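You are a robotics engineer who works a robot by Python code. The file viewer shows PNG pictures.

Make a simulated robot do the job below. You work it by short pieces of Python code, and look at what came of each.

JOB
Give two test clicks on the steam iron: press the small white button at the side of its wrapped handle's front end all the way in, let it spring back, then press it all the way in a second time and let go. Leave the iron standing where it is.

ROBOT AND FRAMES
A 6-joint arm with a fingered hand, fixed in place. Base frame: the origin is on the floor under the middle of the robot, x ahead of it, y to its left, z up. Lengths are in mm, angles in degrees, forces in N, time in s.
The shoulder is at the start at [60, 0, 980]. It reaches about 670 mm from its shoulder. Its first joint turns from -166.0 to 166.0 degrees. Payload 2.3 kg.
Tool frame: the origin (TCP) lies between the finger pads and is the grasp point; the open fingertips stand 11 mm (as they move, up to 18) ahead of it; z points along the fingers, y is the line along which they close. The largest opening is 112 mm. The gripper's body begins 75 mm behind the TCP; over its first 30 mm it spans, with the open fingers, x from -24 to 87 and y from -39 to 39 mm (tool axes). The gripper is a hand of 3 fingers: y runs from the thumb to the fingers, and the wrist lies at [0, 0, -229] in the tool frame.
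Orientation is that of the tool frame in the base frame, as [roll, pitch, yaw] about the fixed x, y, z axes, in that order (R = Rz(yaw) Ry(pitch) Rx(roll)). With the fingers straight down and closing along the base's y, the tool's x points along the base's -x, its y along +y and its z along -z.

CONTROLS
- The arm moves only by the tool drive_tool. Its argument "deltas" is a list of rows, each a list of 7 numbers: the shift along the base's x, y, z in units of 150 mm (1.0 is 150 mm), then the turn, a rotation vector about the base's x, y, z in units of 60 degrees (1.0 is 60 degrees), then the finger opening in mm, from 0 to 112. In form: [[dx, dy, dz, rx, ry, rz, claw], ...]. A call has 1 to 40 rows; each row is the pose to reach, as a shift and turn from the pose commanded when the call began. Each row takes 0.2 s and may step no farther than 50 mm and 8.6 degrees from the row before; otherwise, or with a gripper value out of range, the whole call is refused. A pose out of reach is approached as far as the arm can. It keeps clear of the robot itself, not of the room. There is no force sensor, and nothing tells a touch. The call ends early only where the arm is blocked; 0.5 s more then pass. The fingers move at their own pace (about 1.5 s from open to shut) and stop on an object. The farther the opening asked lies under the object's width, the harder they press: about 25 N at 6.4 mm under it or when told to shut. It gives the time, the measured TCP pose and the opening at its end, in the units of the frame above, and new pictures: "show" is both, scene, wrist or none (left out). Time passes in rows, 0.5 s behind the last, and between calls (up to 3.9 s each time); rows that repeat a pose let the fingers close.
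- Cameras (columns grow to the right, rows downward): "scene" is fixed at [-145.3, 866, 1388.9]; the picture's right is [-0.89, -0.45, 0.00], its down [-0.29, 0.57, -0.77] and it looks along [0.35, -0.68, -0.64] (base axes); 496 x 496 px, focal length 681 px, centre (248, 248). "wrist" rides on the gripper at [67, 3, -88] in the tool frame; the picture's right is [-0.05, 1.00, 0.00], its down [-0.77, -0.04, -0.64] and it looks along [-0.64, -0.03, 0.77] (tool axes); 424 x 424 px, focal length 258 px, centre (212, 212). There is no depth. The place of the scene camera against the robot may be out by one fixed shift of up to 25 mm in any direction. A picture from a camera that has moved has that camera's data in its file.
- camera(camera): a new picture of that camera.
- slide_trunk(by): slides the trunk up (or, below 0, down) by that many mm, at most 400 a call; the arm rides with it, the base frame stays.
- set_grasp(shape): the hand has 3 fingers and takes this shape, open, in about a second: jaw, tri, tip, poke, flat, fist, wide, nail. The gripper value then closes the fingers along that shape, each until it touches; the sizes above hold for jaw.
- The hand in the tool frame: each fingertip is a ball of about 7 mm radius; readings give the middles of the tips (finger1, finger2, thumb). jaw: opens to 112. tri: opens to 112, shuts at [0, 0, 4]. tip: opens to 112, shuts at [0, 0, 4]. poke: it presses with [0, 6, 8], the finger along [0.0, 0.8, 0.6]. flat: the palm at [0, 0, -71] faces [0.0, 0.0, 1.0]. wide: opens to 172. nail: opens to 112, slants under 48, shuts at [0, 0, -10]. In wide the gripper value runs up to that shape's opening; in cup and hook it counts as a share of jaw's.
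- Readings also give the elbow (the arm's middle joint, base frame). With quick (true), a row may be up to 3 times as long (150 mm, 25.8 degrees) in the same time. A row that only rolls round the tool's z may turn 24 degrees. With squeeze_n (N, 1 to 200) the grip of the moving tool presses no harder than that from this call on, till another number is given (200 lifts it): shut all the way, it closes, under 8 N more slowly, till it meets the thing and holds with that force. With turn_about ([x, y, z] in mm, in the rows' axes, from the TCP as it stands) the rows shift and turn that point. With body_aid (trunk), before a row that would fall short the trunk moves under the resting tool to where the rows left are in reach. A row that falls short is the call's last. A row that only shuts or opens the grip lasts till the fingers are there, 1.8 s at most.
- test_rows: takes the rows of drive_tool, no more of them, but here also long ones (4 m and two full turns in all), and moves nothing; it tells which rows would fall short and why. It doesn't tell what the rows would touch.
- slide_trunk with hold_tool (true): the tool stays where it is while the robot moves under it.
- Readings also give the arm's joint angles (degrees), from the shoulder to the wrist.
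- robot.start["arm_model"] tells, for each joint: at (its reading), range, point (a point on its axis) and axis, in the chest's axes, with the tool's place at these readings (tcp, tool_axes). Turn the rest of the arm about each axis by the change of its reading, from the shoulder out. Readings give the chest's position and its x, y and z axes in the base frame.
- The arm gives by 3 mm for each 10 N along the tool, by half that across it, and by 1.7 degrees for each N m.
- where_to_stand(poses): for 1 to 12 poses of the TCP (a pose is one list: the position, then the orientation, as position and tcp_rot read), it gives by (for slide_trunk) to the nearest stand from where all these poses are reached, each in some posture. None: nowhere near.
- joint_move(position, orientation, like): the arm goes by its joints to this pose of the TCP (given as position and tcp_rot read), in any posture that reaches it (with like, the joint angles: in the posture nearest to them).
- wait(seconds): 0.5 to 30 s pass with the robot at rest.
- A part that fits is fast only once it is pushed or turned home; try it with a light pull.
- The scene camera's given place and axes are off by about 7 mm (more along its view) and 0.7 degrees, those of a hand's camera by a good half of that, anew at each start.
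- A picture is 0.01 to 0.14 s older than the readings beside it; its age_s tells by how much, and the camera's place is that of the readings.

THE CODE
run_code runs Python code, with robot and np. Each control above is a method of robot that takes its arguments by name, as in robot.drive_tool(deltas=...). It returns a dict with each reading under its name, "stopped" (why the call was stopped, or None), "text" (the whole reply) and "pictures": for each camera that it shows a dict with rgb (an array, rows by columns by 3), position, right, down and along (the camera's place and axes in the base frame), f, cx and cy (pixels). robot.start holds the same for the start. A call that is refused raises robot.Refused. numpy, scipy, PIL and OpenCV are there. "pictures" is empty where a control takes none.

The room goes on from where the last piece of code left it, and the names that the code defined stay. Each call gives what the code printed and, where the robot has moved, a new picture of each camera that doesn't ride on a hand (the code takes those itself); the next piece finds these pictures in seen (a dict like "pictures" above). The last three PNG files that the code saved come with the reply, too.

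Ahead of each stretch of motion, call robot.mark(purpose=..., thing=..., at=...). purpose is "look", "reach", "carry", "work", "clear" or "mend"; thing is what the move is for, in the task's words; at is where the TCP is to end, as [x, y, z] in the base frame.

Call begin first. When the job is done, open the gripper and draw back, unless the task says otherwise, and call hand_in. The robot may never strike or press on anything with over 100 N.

Request:
begin()

```text
The code runs in /workdir/runs/start0.
time: 0.0
position: [374.2, 183.6, 998.8]
tcp_rot: [180.0, 0.0, -180.0]
width: 112.1
shape: jaw
fingertips: [[10.1, 62.1, 4.7], [-9.9, 62.2, 5.8], [-0.5, -63.0, 3.2]]
joint angles: [-30.0, 39.5, 0.0, 33.6, -51.0, 136.1, -111.1]
elbow: [205.0, 84.2, 1136.6]
trunk travel left (down, up): [-335.0, 255.0]
chest position: [0.0, 1.9, 980.3]
chest axes: [[1.0, 0.0, 0.0003], [0.0, 1.0, -0.0018], [-0.0003, 0.0018, 1.0]]
at 0 s; pictures: scene
```

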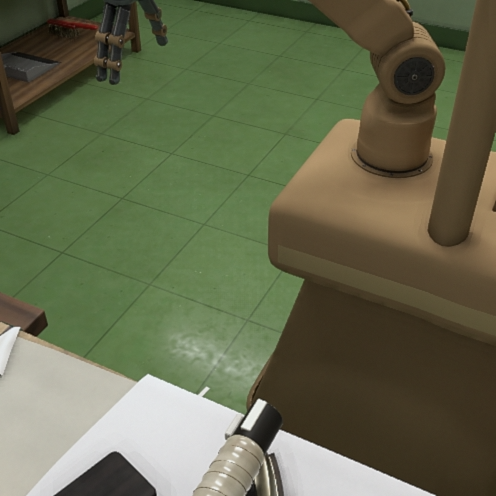

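```python
import numpy as np
from PIL import Image
print({k:v for k,v in robot.start.items() if k!='pictures'})
s=robot.camera(camera='scene'); w=robot.camera(camera='wrist')
for n,r in (('scene',s),('wrist',w)):
    p=r['pictures'][n]; print({k:v for k,v in p.items() if k!='rgb'})
S0=s['pictures']['scene']; W0=w['pictures']['wrist']
Image.fromarray(S0['rgb']).crop((140,350,340,496)).resize((1200,876),Image.BICUBIC).save('a.png')
Image.fromarray(W0['rgb']).resize((848,848),Image.BICUBIC).save('b.png')
```

```text
{'stopped': None, 'text': 'time: 0.0\nposition: [374.2, 183.6, 998.8]\ntcp_rot: [180.0, 0.0, -180.0]\nwidth: 112.1\nshape: jaw\nfingertips: [[10.1, 62.1, 4.7], [-9.9, 62.2, 5.8], [-0.5, -63.0, 3.2]]\njoint angles: [-30.0, 39.5, 0.0, 33.6, -51.0, 136.1, -111.1]\nelbow: [205.0, 84.2, 1136.6]\ntrunk travel left (down, up): [-335.0, 255.0]\nchest position: [0.0, 1.9, 980.3]\nchest axes: [[1.0, 0.0, 0.0003], [0.0, 1.0, -0.0018], [-0.0003, 0.0018, 1.0]]', 'time': 0.0, 'position': [374.2, 183.6, 998.8], 'tcp_rot': [180.0, 0.0, -180.0], 'width': 112.1, 'shape': 'jaw', 'fingertips': [[10.1, 62.1, 4.7], [-9.9, 62.2, 5.8], [-0.5, -63.0, 3.2]], 'joint angles': [-30.0, 39.5, 0.0, 33.6, -51.0, 136.1, -111.1], 'elbow': [205.0, 84.2, 1136.6], 'trunk travel left (down, up)': [-335.0, 255.0], 'chest position': [0.0, 1.9, 980.3], 'chest axes': [[1.0, 0.0, 0.0003], [0.0, 1.0, -0.0018], [-0.0003, 0.0018, 1.0]], 'arm_model': {'at': [-29.98, 39.49, 0.0, 33.62, -51.03, 136.05, -111.08], 'range': [[-164.0, 164.0], [-84.0, 118.0], [0.0, 0.0], [2.0, 147.0], [-164.0, 164.0], [-164.0, 164.0], [-172.0, 172.0]], 'point': [[60.3, -1.5, -141.2], [60.3, -1.8, 0.1], [98.2, 20.0, 53.1], [206.5, 82.2, 157.7], [255.0, 110.1, 206.1], [374.0, 178.7, 247.9], [374.0, 178.9, 177.9]], 'axis': [[-0.0003,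 0.0018, -1.0], [-0.4997, 0.8662, 0.0017], [0.0, 0.0, 0.0], [-0.4997, 0.8662, 0.0017], [0.8289, 0.4776, 0.2911], [0.3117, 0.8095, -0.4976], [-0.0002, 0.0033, -1.0]], 'slides': [False, False, False, False, False, False, False], 'tcp': [374.0, 179.5, 19.1], 'tool_axes': [[-1.0, 0.0005, 0.0002], [0.0005, 1.0, 0.0033], [-0.0002, 0.0033, -1.0]]}}
{'position': array([-145.3,  866. , 1388.9]), 'right': array([-0.8906, -0.4548,  0.    ]), 'down': array([-0.2911,  0.57  , -0.7683]), 'along': array([ 0.3494, -0.6843, -0.6401]), 'f': 681.4, 'cx': 248.0, 'cy': 248.0, 'age_s': 0.022}
{'position': array([ 305.2,  186.9, 1087.3]), 'right': array([ 4.780e-02,  9.989e-01, -6.000e-04]), 'down': array([ 0.7706, -0.0364,  0.6362]), 'along': array([ 0.6355, -0.0309, -0.7715]), 'f': 257.8, 'cx': 212.0, 'cy': 212.0, 'age_s': 0.022}
at 0 s; pictures: a.png, b.png
```

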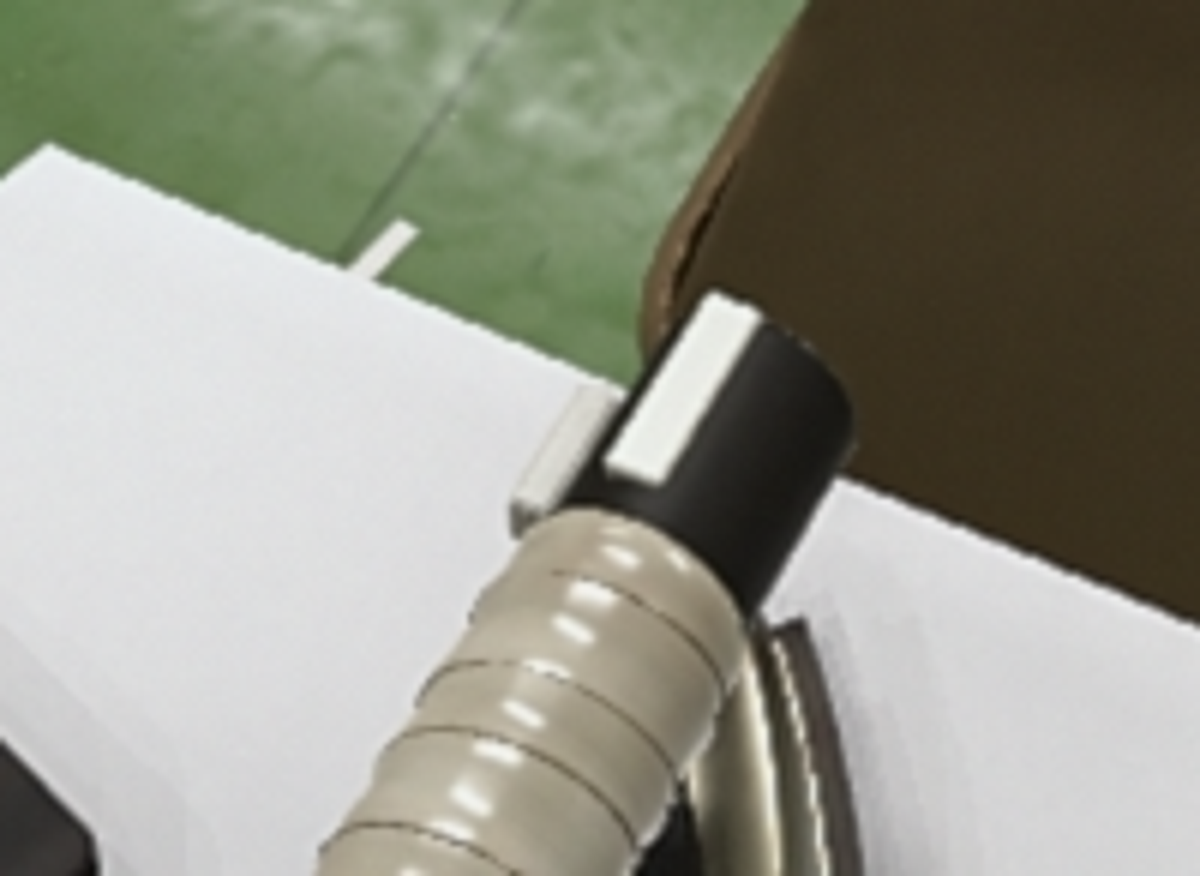

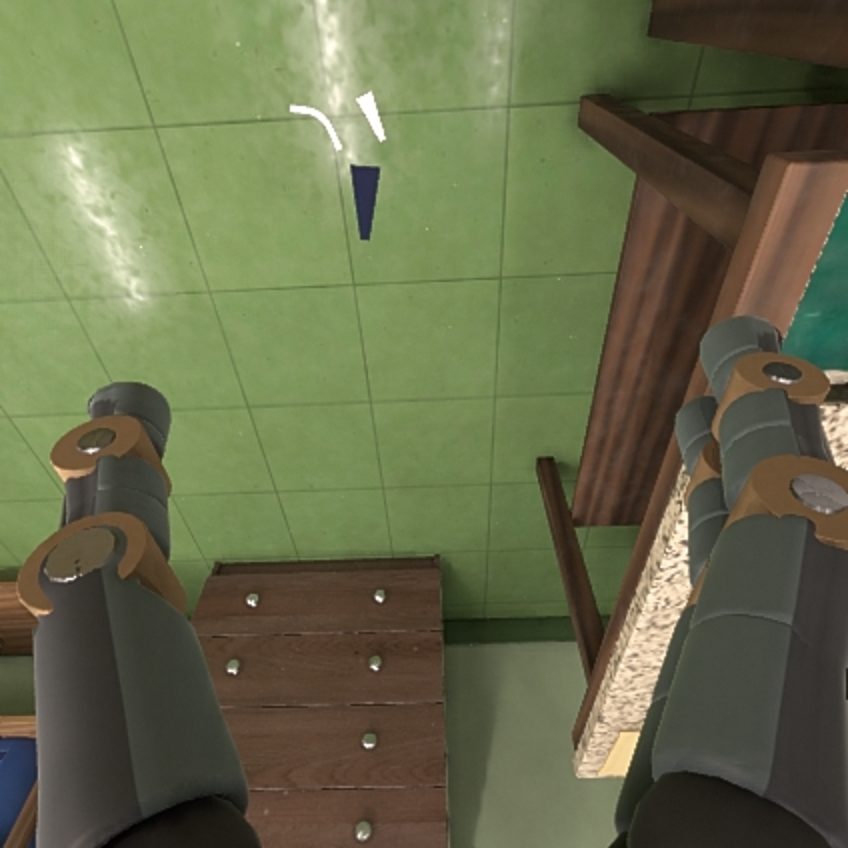

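```python
from scipy.spatial.transform import Rotation as Ro
def ray(P,u,v):
    d=P['along']+(u-P['cx'])/P['f']*P['right']+(v-P['cy'])/P['f']*P['down']
    return np.array(P['position'],float),d/np.linalg.norm(d)
def proj(P,X):
    d=np.array(X,float)-P['position']; z=d@P['along']
    return np.array([P['cx']+P['f']*(d@P['right'])/z,P['cy']+P['f']*(d@P['down'])/z])
def atz(P,u,v,z):
    o,d=ray(P,u,v); return o+d*(z-o[2])/d[2]
def tri(obs):
    A=np.zeros((3,3));b=np.zeros(3)
    for P,u,v in obs:
        o,d=ray(P,u,v);M=np.eye(3)-np.outer(d,d);A+=M;b+=M@o
    X=np.linalg.solve(A,b)
    return X,[np.round(proj(P,X)-[u,v],1) for P,u,v in obs]
np.set_printoptions(precision=1,suppress=True,linewidth=160)
for z in (700,750,800,850,900,950,1000):
    print(z,'btn',atz(S0,234,424,z),'sheetcorner',atz(S0,148,374,z),'edge',atz(S0,430,496,z),'wood',atz(S0,42,308,z),atz(W0,384,77,z),atz(W0,325,19,z))
Image.fromarray(S0['rgb']).crop((0,250,250,496)).resize((1000,984),Image.BICUBIC).save('a.png')
Image.fromarray(S0['rgb']).resize((992,992),Image.BICUBIC).save('b.png')
print(proj(S0,[374.2-10,183.6+62,994]),proj(S0,[374.2+10,183.6+62,993]),proj(S0,[374.2,183.6-63,995.6]))
```

```text
700 btn [ 95.  432.4 700. ] sheetcorner [230.1 414.9 700. ] edge [-141.1  417.8  700. ] wood [431.9 382.6 700. ] [397.7 416.3 700. ] [329.9 321.6 700. ]
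750 btn [ 77.6 463.9 750. ] sheetcorner [202.9 447.7 750. ] edge [-141.4  450.4  750. ] wood [390.  417.7 750. ] [385.7 386.7 750. ] [326.7 304.2 750. ]
800 btn [ 60.1 495.4 800. ] sheetcorner [175.6 480.4 800. ] edge [-141.7  482.9  800. ] wood [348.1 452.8 800. ] [373.8 357.1 800. ] [323.5 286.9 800. ]
850 btn [ 42.7 526.8 850. ] sheetcorner [148.4 513.1 850. ] edge [-142.   515.4  850. ] wood [306.2 487.9 850. ] [361.9 327.5 850. ] [320.3 269.5 850. ]
900 btn [ 25.2 558.3 900. ] sheetcorner [121.1 545.9 900. ] edge [-142.3  548.   900. ] wood [264.3 522.9 900. ] [349.9 297.9 900. ] [317.1 252.1 900. ]
950 btn [  7.8 589.8 950. ] sheetcorner [ 93.9 578.6 950. ] edge [-142.6  580.5  950. ] wood [222.4 558.  950. ] [338.  268.2 950. ] [314.  234.7 950. ]
1000 btn [  -9.6  621.3 1000. ] sheetcorner [  66.6  611.4 1000. ] edge [-142.9  613.  1000. ] wood [ 180.6  593.1 1000. ] [ 326.   238.6 1000. ] [ 310.8  217.3 1000. ]
[111.3  89.8] [98.4 87.2] [158.7  50.1]
at 0 s; pictures: a.png, b.png
```

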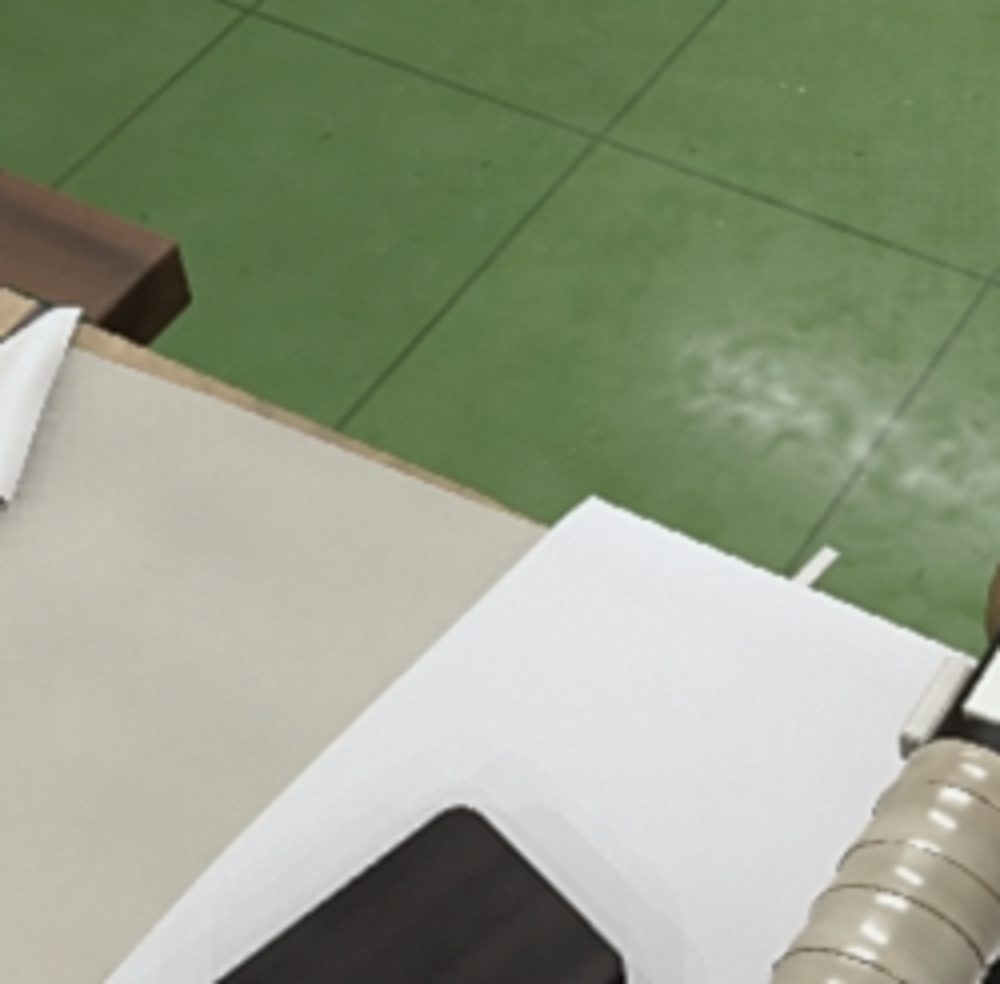

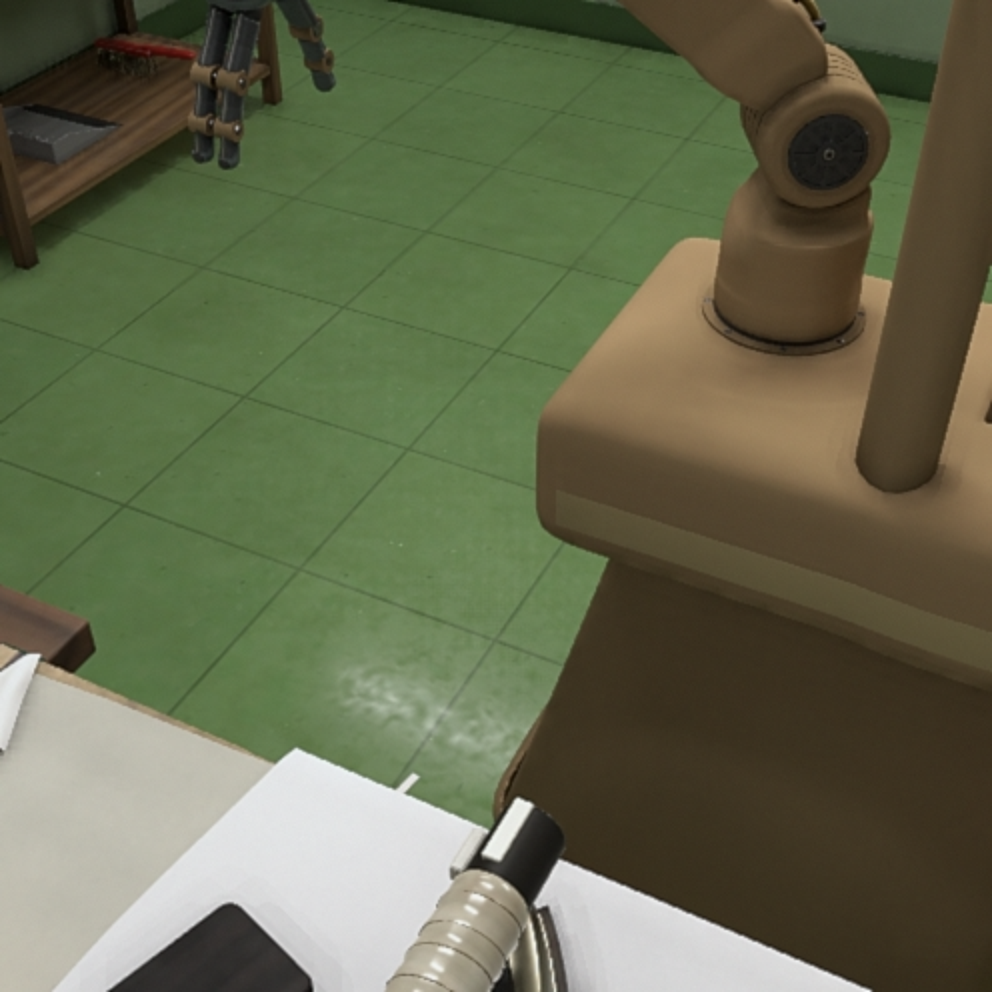

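```python
def Rm(rpy): return Ro.from_euler('xyz',rpy,degrees=True)
def toolR(az,tilt):
    # az: heading of the fingers in the base frame; tilt from straight down; camera on the robot's side
    return Ro.from_euler('z',az,degrees=True)*Ro.from_euler('y',-tilt,degrees=True)*Rm([180,0,180])
cmd={'p':np.array(robot.start['position']),'R':Rm(robot.start['tcp_rot'])}
def rows_from(poses):
    return [list((np.array(p)-cmd['p'])/150)+list((R*cmd['R'].inv()).as_rotvec(degrees=True)/60)+[float(g)] for p,R,g in poses]
def drive(poses,**k):
    r=robot.drive_tool(deltas=rows_from(poses),**k)
    if r['stopped'] is None:
        cmd['p']=np.array(poses[-1][0],float);cmd['R']=poses[-1][1]
    print(r['text']); return r
def ease(n):
    t=np.arange(1,n+1)/n
    return 0.5*t+0.5*(1-np.cos(np.pi*t))/2
sh=np.array([60,0.]);p0=cmd['p'];p1=np.array([35,405,1020.])
a0=np.arctan2(*(p0[:2]-sh)[::-1]);a1=np.arctan2(*(p1[:2]-sh)[::-1]);r0=np.linalg.norm(p0[:2]-sh);r1=np.linalg.norm(p1[:2]-sh)
path=[]
for s in ease(16):
    a=a0+(a1-a0)*s;r=r0+(r1-r0)*s
    path.append((np.r_[sh+r*np.array([np.cos(a),np.sin(a)]),p0[2]+(p1[2]-p0[2])*s],toolR(90*s,22*s),112))
print(toolR(90,22).as_matrix().round(2).tolist())
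print(robot.test_rows(deltas=rows_from(path))['text'])
for t in (35,45,60):
    print(t,robot.test_rows(deltas=rows_from(path+[([15,560,890],toolR(90,t),112)]))['text'])
```

```text
[[-0.0, -1.0, -0.0], [-0.93, 0.0, 0.37], [-0.37, 0.0, -0.93]]
every row is in reach
fingertips at the last pose, as now bent (base frame): [[-28.0, 396.0, 1011.0], [-28.0, 414.0, 1019.0], [97.0, 405.0, 1016.0]]
35 every row is in reach
fingertips at the last pose, as now bent (base frame): [[-48.0, 553.0, 880.0], [-48.0, 569.0, 891.0], [77.0, 561.0, 886.0]]
45 every row is in reach
fingertips at the last pose, as now bent (base frame): [[-48.0, 555.0, 879.0], [-48.0, 569.0, 893.0], [77.0, 561.0, 887.0]]
60 every row is in reach
fingertips at the last pose, as now bent (base frame): [[-48.0, 558.0, 878.0], [-48.0, 568.0, 896.0], [77.0, 562.0, 887.0]]
at 0 s; pictures: scene
```

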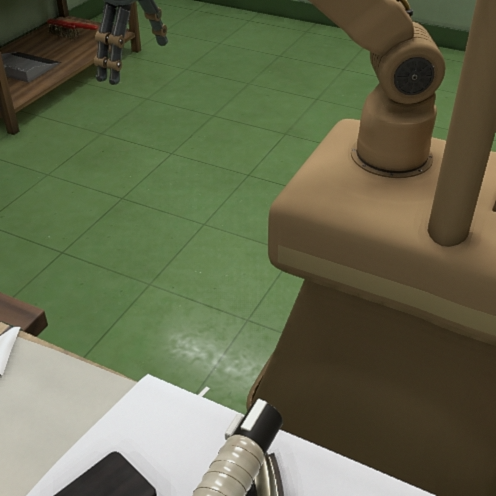

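```python
robot.mark(purpose='reach',thing="small white button on the steam iron",at=[35,405,1020])
r=drive(path,show='both')
W1=r['pictures']['wrist'];S1=r['pictures']['scene']
print({k:v for k,v in W1.items() if k!='rgb'})
Image.fromarray(W1['rgb']).resize((1060,1060),Image.BICUBIC).save('a.png')
```

```text
time: 4.5
position: [32.8, 402.3, 1020.1]
tcp_rot: [-179.9, 21.9, -90.3]
width: 112.1
shape: jaw
fingertips: [[10.1, 62.1, 4.7], [-9.9, 62.2, 5.8], [-0.5, -63.0, 3.2]]
joint angles: [-94.7, 20.0, 0.0, 65.3, -27.2, 86.3, -109.9]
elbow: [52.0, 106.3, 1182.6]
joints allow a turn about the tool's z of: [280.0, -60.0]
trunk travel left (down, up): [-335.0, 255.0]
chest position: [-1.2, 1.9, 979.6]
chest axes: [[1.0, 0.0, 0.0013], [0.0, 1.0, -0.0021], [-0.0013, 0.0021, 1.0]]
{'position': array([  29.3,  307. , 1074.8]), 'right': array([-1. ,  0.1,  0. ]), 'down': array([0. , 0.5, 0.9]), 'along': array([ 0. ,  0.9, -0.5]), 'f': 257.8, 'cx': 212.0, 'cy': 212.0, 'age_s': 0.029}
at 4 s; pictures: scene, a.png
```

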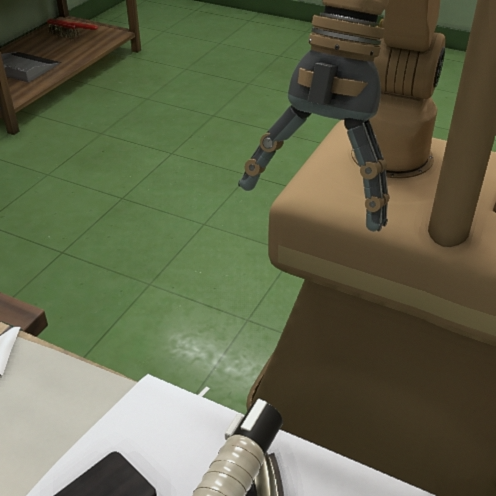

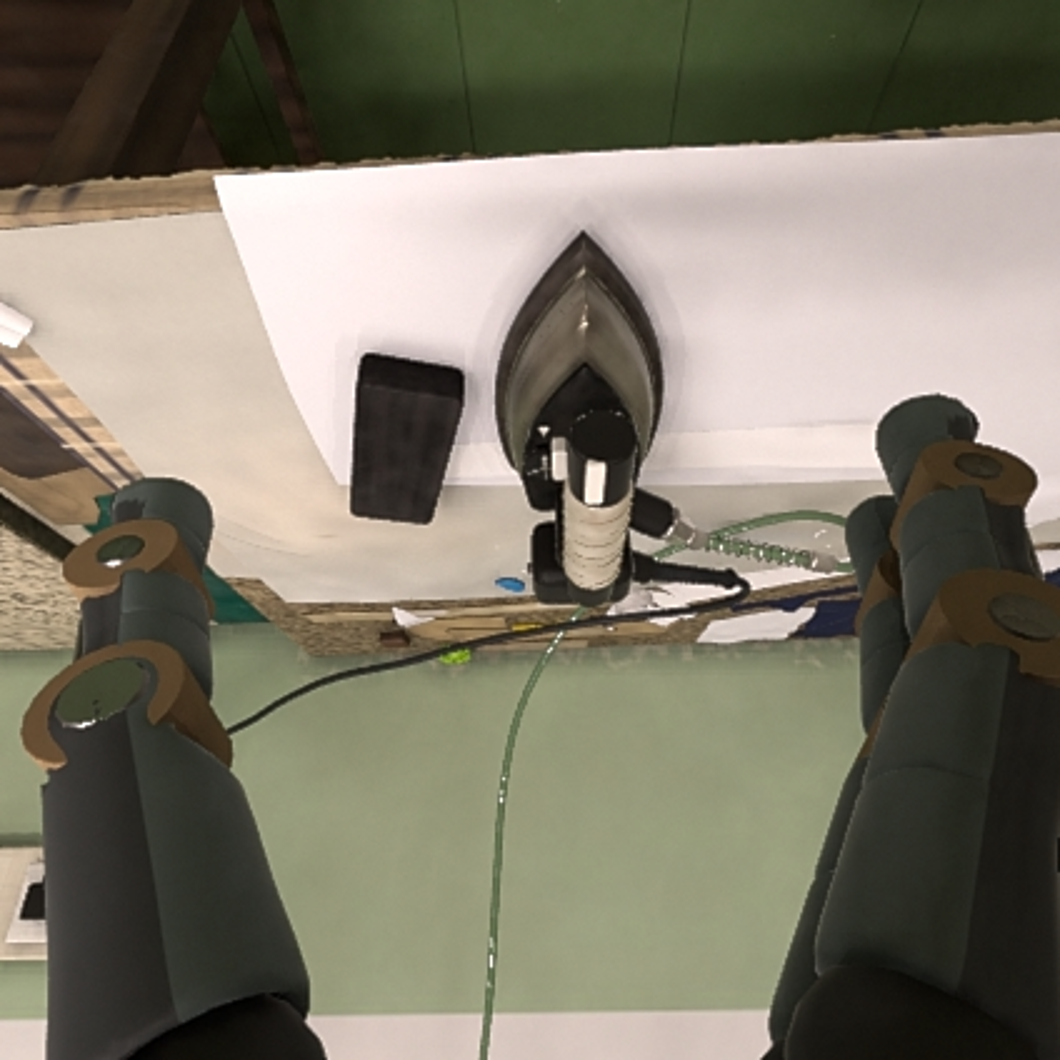

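```python
def crop(P,box,k,name,gamma=1.0):
    im=P['rgb']
    if gamma!=1: im=(255*(im/255.)**gamma).astype(np.uint8)
    Image.fromarray(im).crop(box).resize(((box[2]-box[0])*k,(box[3]-box[1])*k),Image.BICUBIC).save(name)
def avg(cam,n=6):
    ps=[robot.camera(camera=cam)['pictures'][cam] for i in range(n)]
    P=dict(ps[-1]);P['rgb']=np.mean([p['rgb'] for p in ps],0).astype(np.uint8);return P
W1=avg('wrist');S1=avg('scene')
crop(W1,(200,150,280,250),12,'a.png',0.65)
crop(S1,(210,385,300,465),12,'b.png',0.7)
crop(S1,(225,160,405,245),6,'c.png',0.7)
np.set_printoptions(precision=3)
print({k:v for k,v in W1.items() if k!='rgb'})
def tips(r):
    return np.array(r['position'])+Rm(r['tcp_rot']).apply(np.array(r['fingertips']))
for t in tips(r): print(t,proj(S1,t),proj(W1,t))
r1_=r
```

```text
{'position': array([  29.3,  307. , 1074.8]), 'right': array([-0.999,  0.05 ,  0.016]), 'down': array([0.038, 0.476, 0.879]), 'along': array([ 0.036,  0.878, -0.477]), 'f': 257.8, 'cx': 212.0, 'cy': 212.0, 'age_s': 0.029}
[ -29.331  395.048 1011.871] [373.092 233.867] [363.753 173.686]
[ -29.329  414.015 1018.31 ] [366.722 240.262] [348.683 209.931]
[  95.813  403.587 1017.419] [243.272 196.393] [ 71.318 207.657]
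at 4 s; pictures: a.png, b.png, c.png
```

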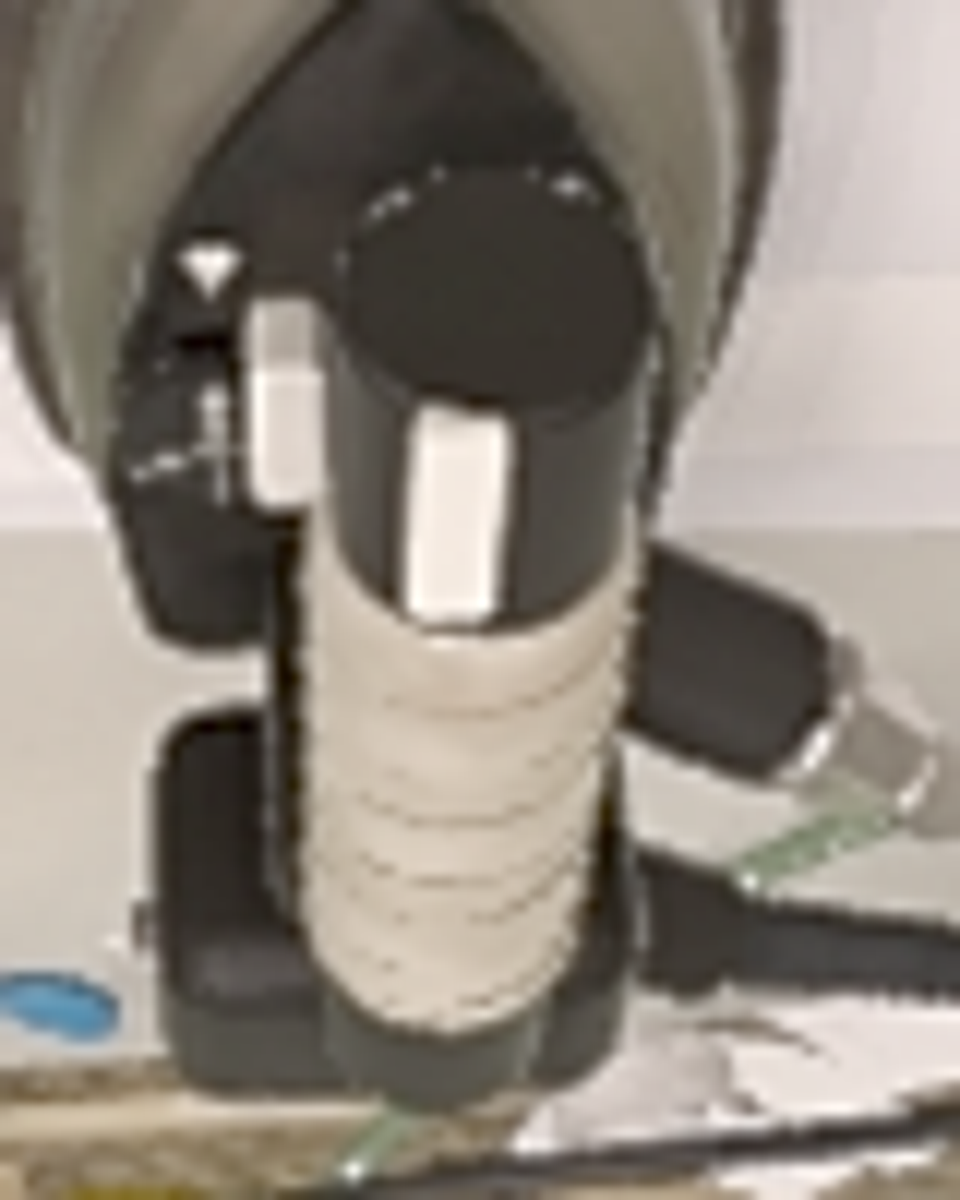

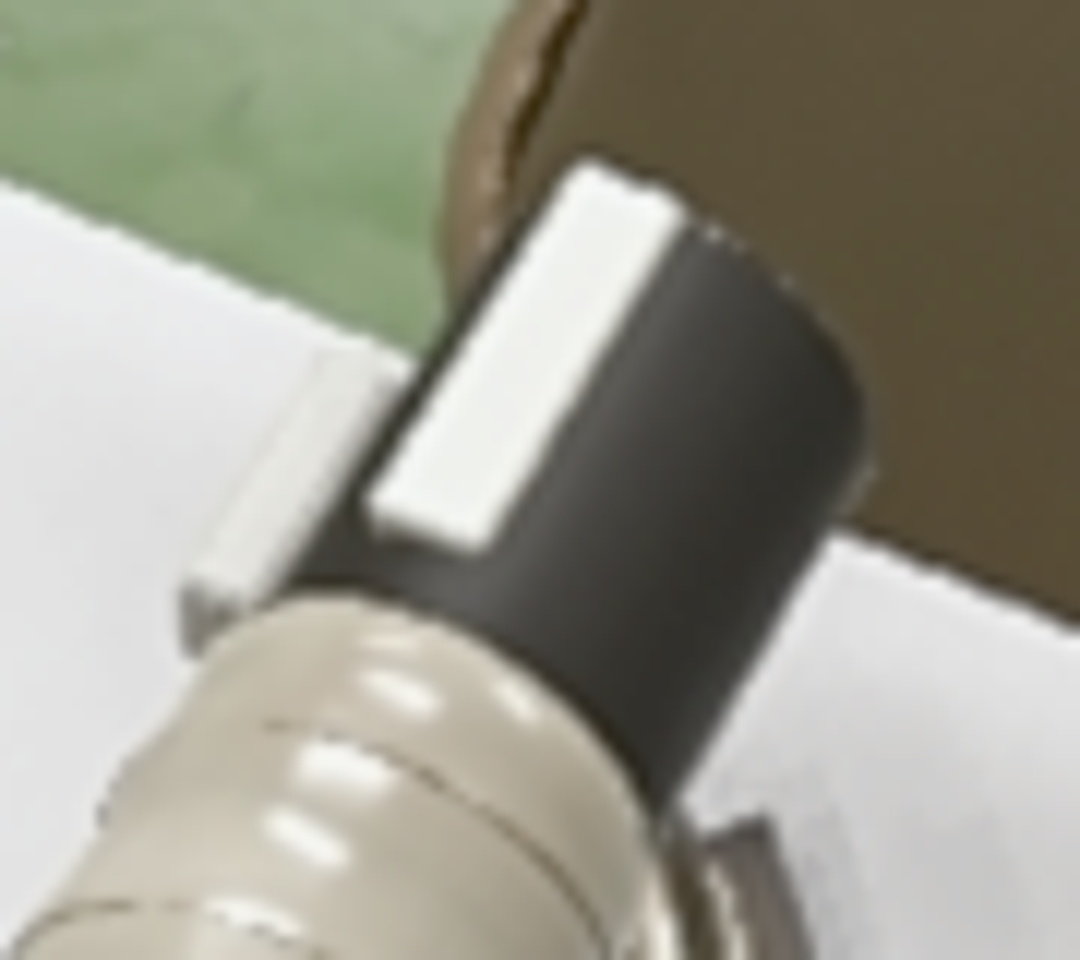

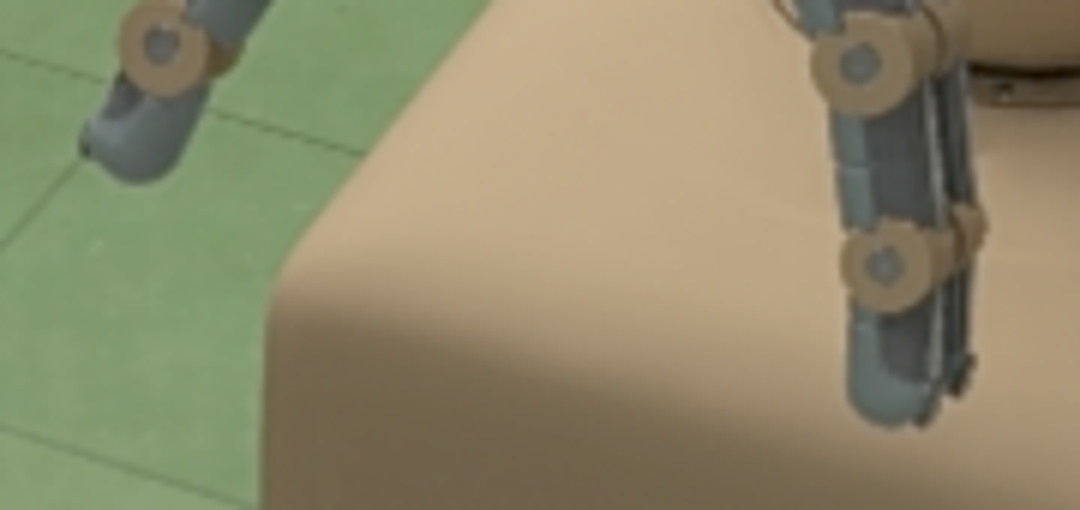

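```python
from scipy.optimize import least_squares
np.set_printoptions(precision=1)
def adj(P,dp,dr):
    B=np.array([P['right'],P['down'],P['along']]).T
    Q=dict(P);Q['position']=P['position']+B@dp
    B2=B@Ro.from_rotvec(dr,degrees=True).as_matrix()
    Q['right'],Q['down'],Q['along']=B2.T;return Q
w_=lambda u,v:(200+u/12,150+v/12); s_=lambda u,v:(210+u/12,385+v/12)
feat={'sf+':[(W1,'w',w_(415,405)),(S1,'s',s_(585,157))],
'sf-':[(W1,'w',w_(512,412)),(S1,'s',s_(685,212))],
'sr+':[(W1,'w',w_(408,618)),(S1,'s',s_(365,500))],
'sr-':[(W1,'w',w_(495,622)),(S1,'s',s_(480,545))],
'bft':[(W1,'w',w_(250,368)),(S1,'s',s_(325,345))],
'brt':[(W1,'w',w_(252,505)),(S1,'s',s_(183,585))],
'sheet':[(W1,'w',(85.6,70.4)),(S1,'s',(148.3,373.8))]}
T0=tips(robot.start);T1=tips(r1_)
known=[(S0,'s',T0[0],(114.5,79),1.5),(S0,'s',T0[1],(101.5,76.5),1.5),(S0,'s',T0[2],(162,40),1.5),
(S1,'s',T1[2],(247.5,183.8),1.5),(S1,'s',T1[1],(373,224.7),1.5),
(W1,'w',T1[2],(64.5,210),3),(W1,'w',T1[0],(370,176),3)]
def fit():
    names=list(feat)
    X0=np.array([tri([(P,*uv) for P,c,uv in feat[n]])[0] for n in names])
    def res(x):
        A=lambda P,c: adj(P,x[0:3],x[3:6]) if c=='s' else adj(P,x[6:9],x[9:12])
        o=[x[0:3]/15,x[3:6]/0.5,x[6:9]/3,x[9:12]/0.35]
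        for P,c,X,uv,sg in known:o.append((proj(A(P,c),X)-uv)/sg)
        for i,n in enumerate(names):
            for P,c,uv in feat[n]:o.append((proj(A(P,c),x[12+3*i:15+3*i])-uv)/0.6)
        return np.concatenate(o)
    s=least_squares(res,np.r_[np.zeros(12),X0.ravel()])
    C=np.linalg.inv(s.jac.T@s.jac);sd=np.sqrt(np.diag(C))
    print('cal',s.x[:12],'cost',s.cost);print(s.fun[12:])
    out={}
    for i,n in enumerate(names):
        out[n]=s.x[12+3*i:15+3*i];print(n,out[n],sd[12+3*i:15+3*i])
    return s.x[:12],out
cal,F=fit()
CS=lambda P:adj(P,cal[0:3],cal[3:6]);CW=lambda P:adj(P,cal[6:9],cal[9:12])
def aty(P,u,v,y):
    o,d=ray(P,u,v); return o+d*(y-o[1])/d[1]
yf=(F['sf+'][1]+F['sf-'][1])/2
for uv in ((338,280),(650,290),(490,165),(470,405)): print('front face',aty(CW(W1),*w_(*uv),yf))
print('btn front bottom',aty(CW(W1),*w_(250,298),F['bft'][1]))
print('sole tip',atz(CW(W1),583/2.5,232/2.5,F['sheet'][2]+3))
```

```text
cal [-4.5 10.   1.  -0.2 -0.   0.1  0.  -1.   3.8  0.1  0.1 -0.1] cost 4.773274758045221
[ 0.   0.1  0.1  0.1 -0.5 -0.1  0.5 -0.6 -0.3  0.6  0.4 -0.  -0.4 -0.1 -0.3  0.1  0.2  0.1 -0.7  0.2  0.5  0.2 -0.3  0.1  0.2  0.1 -0.2  0.1  0.1  0.   0.5
 -0.2 -0.3 -0.1  1.4 -0.5 -0.9 -0.4 -0.2  0.1  0.2  0.2]
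sf+ [ 13.4 546.2 908.8] [1.1 1.9 1.7]
sf- [  4.7 547.5 909.1] [1.1 1.9 1.7]
sr+ [ 13.2 580.4 911.2] [1.1 2.1 1.8]
sr- [  4.4 580.5 911.9] [1.1 2.2 1.8]
bft [ 27.8 559.4 894.2] [1.1 2.  1.8]
brt [ 27.3 582.4 895.1] [1.2 2.2 1.9]
sheet [179.5 485.9 784.4] [1.9 1.8 2.9]
front face [ 19.6 546.8 893.6]
front face [ -9.6 546.8 896.3]
front face [  4.3 546.8 880.6]
front face [  8.  546.8 908.5]
btn front bottom [ 27.9 559.4 885.9]
sole tip [  8.7 522.8 787.4]
at 4 s; pictures: none, as the robot has not moved
```

```python
def line(p1,R1,g0,g1,n):
    p0=cmd['p'];R0=cmd['R'];rv=(R1*R0.inv()).as_rotvec()
    return [(p0+(np.array(p1)-p0)*s,Ro.from_rotvec(rv*s)*R0,g0+(g1-g0)*s) for s in ease(n)]
Rg=toolR(90,40)
pa=line([9,525,942],Rg,112,70,8)
print(robot.test_rows(deltas=rows_from(pa+[([9,571,890],Rg,60)]))['text'])
robot.mark(purpose='reach',thing="small white button on the steam iron",at=[9,525,942])
r2_=drive(pa)
W2=avg('wrist');S2=avg('scene')
Image.fromarray(W2['rgb']).resize((1060,1060),Image.BICUBIC).save('a.png')
c=proj(CW(W2),[10,565,895]).astype(int);print(c)
bx2=(c[0]-55,c[1]-50,c[0]+45,c[1]+50);print(bx2)
crop(W2,bx2,10,'b.png',0.65)
crop(S2,(160,290,360,490),5,'c.png',0.7)
```

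```text
every row is in reach
fingertips at the last pose, as now bent (base frame): [[-54.0, 565.0, 879.0], [-54.0, 580.0, 892.0], [71.0, 572.0, 886.0]]
time: 6.7
position: [6.8, 522.6, 941.8]
tcp_rot: [-179.8, 39.8, -90.0]
width: 72.2
shape: jaw
fingertips: [[9.6, 41.6, 3.7], [-9.7, 40.7, 3.4], [0.3, -42.4, 4.7]]
joint angles: [-98.0, 38.3, 0.0, 65.7, -20.0, 42.7, -87.7]
elbow: [35.1, 162.6, 1139.5]
joints allow a turn about the tool's z of: [260.0, -80.0]
trunk travel left (down, up): [-335.0, 255.0]
chest position: [-1.3, 2.2, 979.6]
chest axes: [[1.0, 0.0, 0.0013], [0.0, 1.0, -0.0024], [-0.0013, 0.0024, 1.0]]
[206 142]
(np.int64(151), np.int64(92), np.int64(251), np.int64(192))
at 7 s; pictures: scene, a.png, b.png, c.png
```

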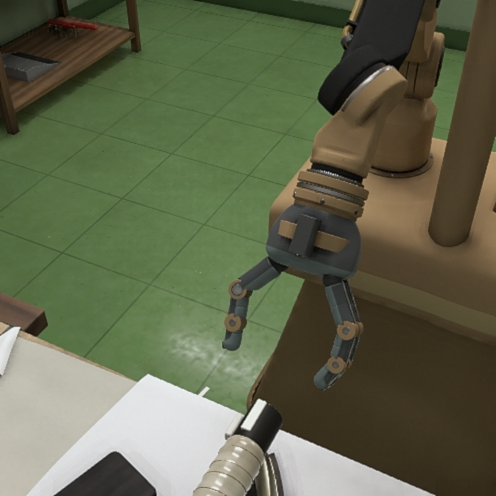

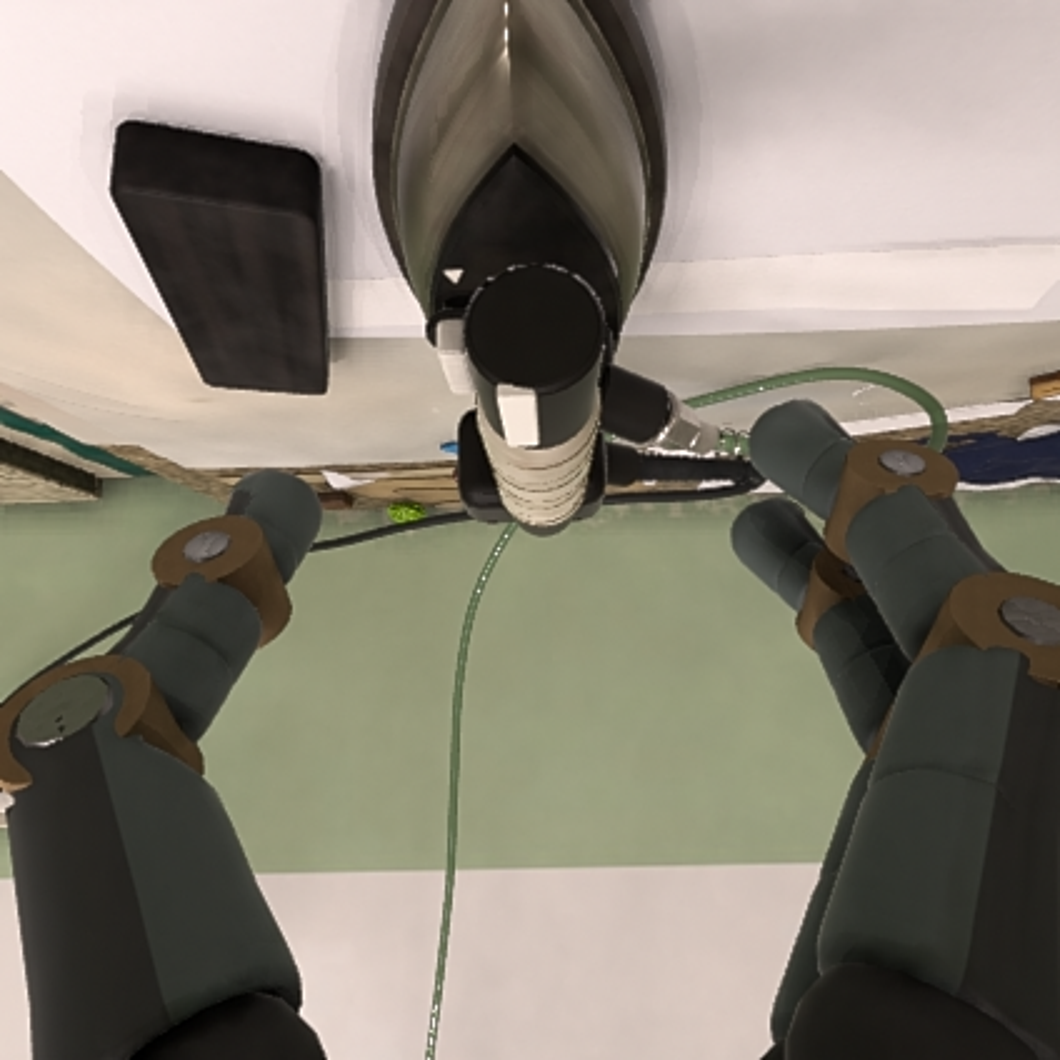

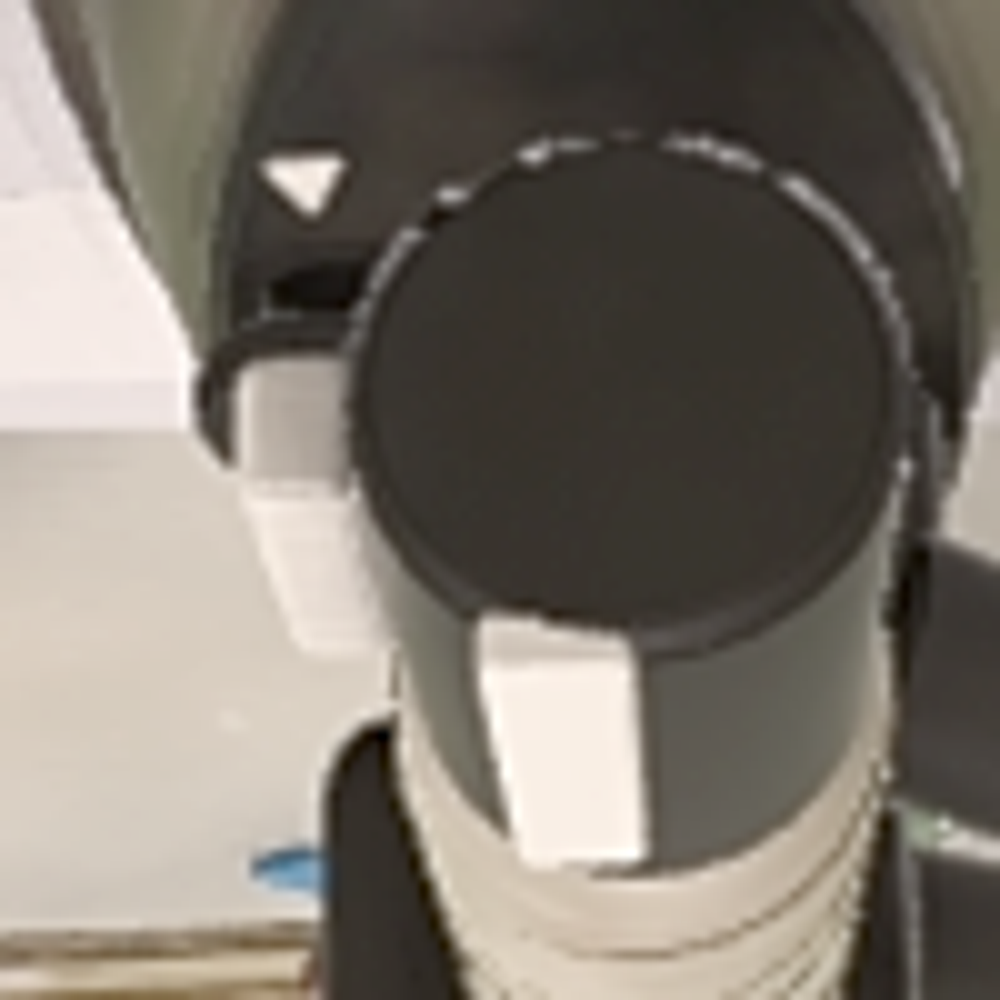

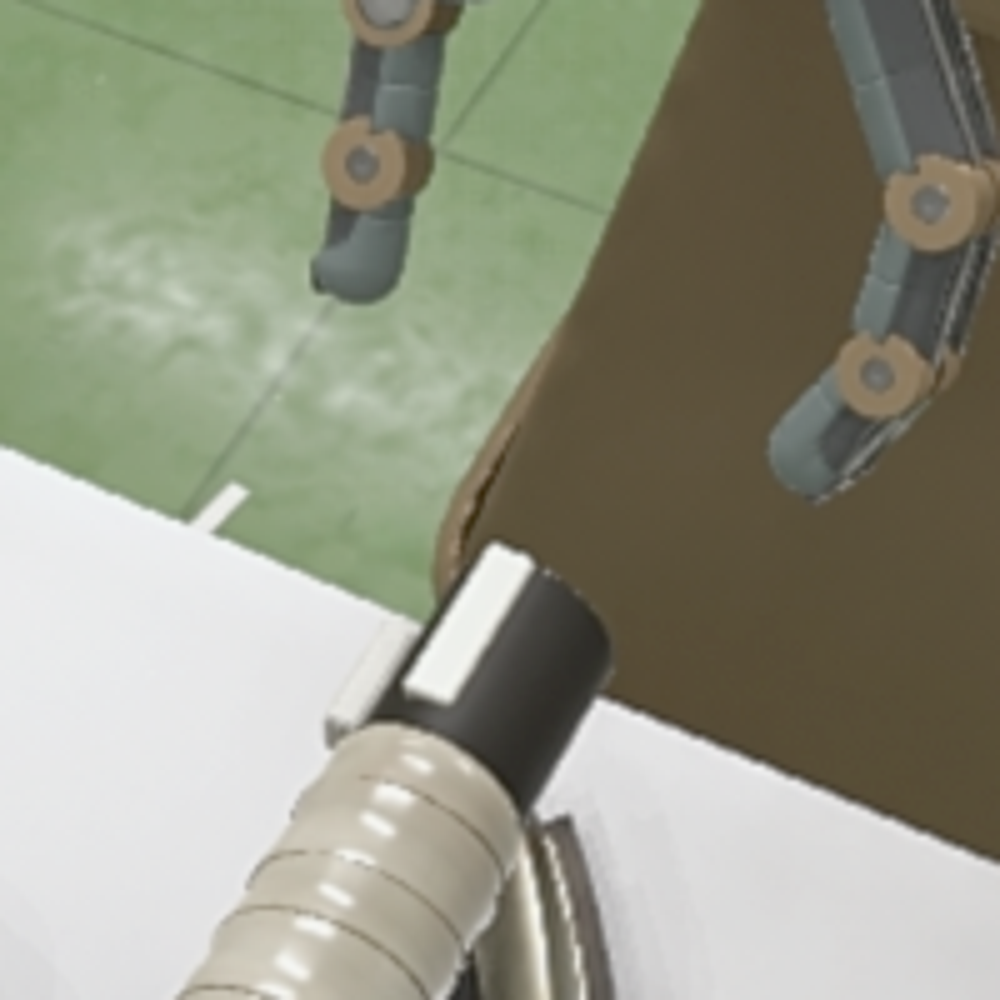

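```python
w2=lambda u,v:(151+u/10,92+v/10)
feat['sf+']=[(W2,'w',w2(482,660)),(S1,'s',s_(585,157)),(W1,'w',w_(413,425))]
feat['sf-']=[(W2,'w',w2(636,660)),(S1,'s',s_(685,212)),(W1,'w',w_(512,428))]
feat['sr+'].append((W2,'w',w2(520,866)));feat['sr-'].append((W2,'w',w2(646,860)))
feat['bft'].append((W2,'w',w2(238,490)));feat['brt'].append((W2,'w',w2(298,654)))
feat['bfb']=[(W1,'w',w_(250,298)),(W2,'w',w2(238,360))]
feat['tri']=[(W1,'w',w_(210,265)),(W2,'w',w2(307,178))]
T2=tips(r2_)
known+=[(S2,'s',T2[2],(160+362/5,290+260/5),1.2),(S2,'s',T2[1],(160+812/5,290+455/5),1.2),
(W2,'w',T2[2],(278/2.5,514/2.5),2.5),(W2,'w',T2[0],(795/2.5,443/2.5),2.5),(W2,'w',T2[1],(772/2.5,540/2.5),2.5)]
cal,F=fit()
yf=(F['sf+'][1]+F['sf-'][1])/2
rim=np.array([aty(CW(W2),*w2(*uv),yf) for uv in [(530,155),(620,135),(740,158),(800,188),(880,275),(910,380),(348,400),(365,305),(410,238),(450,193),(700,648),(820,590),(420,575)]])
s=least_squares(lambda x:np.hypot(rim[:,0]-x[0],rim[:,2]-x[1])-x[2],[5,894,15]);print('circle',s.x,s.fun,yf)
print('btn front bottom',aty(CW(W2),*w2(238,360),F['bft'][1]))
for uv in ((400,690),(895,700)): print('wrap side',aty(CW(W2),*w2(*uv),584))
for uv in ((487,430),(601,430),(540,527)): print('rear',atz(CW(W2),uv[0]/2.5,uv[1]/2.5,915))
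print(cmd['p'],r2_['position'])
```

```text
cal [-6.7 11.4  3.9 -0.1  0.1  0.1 -0.4 -3.3  4.6 -0.3  0.1 -0. ] cost 17.01931642504356
[-0.1 -0.1 -0.1 -0.  -0.6 -0.2  1.  -0.8  0.7  0.5  0.6  1.2  0.5  1.   0.9  2.2 -1.4 -1.3  0.5 -1.6 -0.5 -0.2 -1.3 -0.5 -0.5 -0.3  0.3  0.1  0.7  0.8  0.1
 -0.3  0.3 -0.  -0.6  0.6 -0.3  0.3  0.5  0.2 -0.2 -0.  -0.7 -0.7  0.1  0.1  0.3  0.4  0.3  0.2 -0.3 -0.1  0.  -0.2  0.9 -0.5 -1.3 -0.7  0.6 -0.2 -0.5  0.3
  0.5  0.4  0.2  0.2 -0.1 -0.1 -0.  -0.   0.   0. ]
sf+ [ 13.7 547.3 910.8] [0.5 0.9 0.6]
sf- [  5.4 548.3 910.7] [0.5 0.9 0.6]
sr+ [ 14.  580.3 911.6] [0.5 1.  0.6]
sr- [  5.5 580.1 911.7] [0.5 1.  0.6]
bft [ 28.6 559.4 894.8] [0.6 1.  0.7]
brt [ 28.3 582.1 895.6] [0.6 1.  0.7]
sheet [178.8 485.9 785.9] [1.3 1.2 1.7]
bfb [ 28.4 558.3 887.1] [0.8 3.6 2.1]
tri [ 33.  616.8 838.7] [1.1 6.4 4.2]
circle [  5.5 895.8  15.1] [-0.1  0.1 -0.1 -0.   0.   0.  -0.1  0.1 -0.1  0.2 -0.1  0.2 -0.1] 547.8057314493269
btn front bottom [ 28.6 559.4 886.6]
wrap side [ 22.  584.  897.7]
wrap side [-11.3 584.  899.8]
rear [ 16.9 557.2 915. ]
rear [ -8.8 560.1 915. ]
rear [  7.6 676.9 915. ]
[  9. 525. 942.] [6.8, 522.6, 941.8]
at 7 s; pictures: none, as the robot has not moved
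```

```python
off=cmd['p']-np.array(r2_['position'])
goal=np.array([8.0,567.9,894.1])
robot.mark(purpose='reach',thing="small white button on the steam iron",at=list(goal))
r3_=drive(line(goal+off,Rg,70,54,6))
W3=avg('wrist');S3=avg('scene')
print(tips(r3_))
from PIL import ImageDraw
def show(P,Pc,box,k,name,pts,gamma=0.7):
    crop(P,box,k,name,gamma);im=Image.open(name);d=ImageDraw.Draw(im)
    for X in pts:
        u,v=(proj(Pc,X)-box[:2])*k;d.ellipse((u-3,v-3,u+3,v+3),fill='red')
    im.save(name)
pts=[F[n] for n in('bft','brt','bfb','sf+','sf-')]+list(tips(r3_))
show(W3,CW(W3),(100,140,320,280),5,'a.png',pts)
show(S3,CS(S3),(190,360,330,480),8,'b.png',pts)
```

```text
time: 8.4
position: [9.2, 568.4, 895.4]
tcp_rot: [180.0, 40.0, -90.1]
width: 53.2
shape: jaw
fingertips: [[10.5, 32.3, 3.7], [-10.2, 33.3, 4.6], [-0.3, -34.4, 3.4]]
joint angles: [-96.8, 57.0, 0.0, 43.5, -18.9, 46.3, -91.5]
elbow: [33.1, 207.9, 1076.8]
joints allow a turn about the tool's z of: [260.0, -80.0]
trunk travel left (down, up): [-335.0, 255.0]
chest position: [-1.3, 2.4, 979.6]
chest axes: [[1.0, 0.0, 0.0013], [0.0, 1.0, -0.0027], [-0.0013, 0.0027, 1.0]]
[[-23.1 562.8 885.8]
 [-24.1 579.2 898.4]
 [ 43.6 570.8 893. ]]
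at 8 s; pictures: scene, a.png, b.png
```

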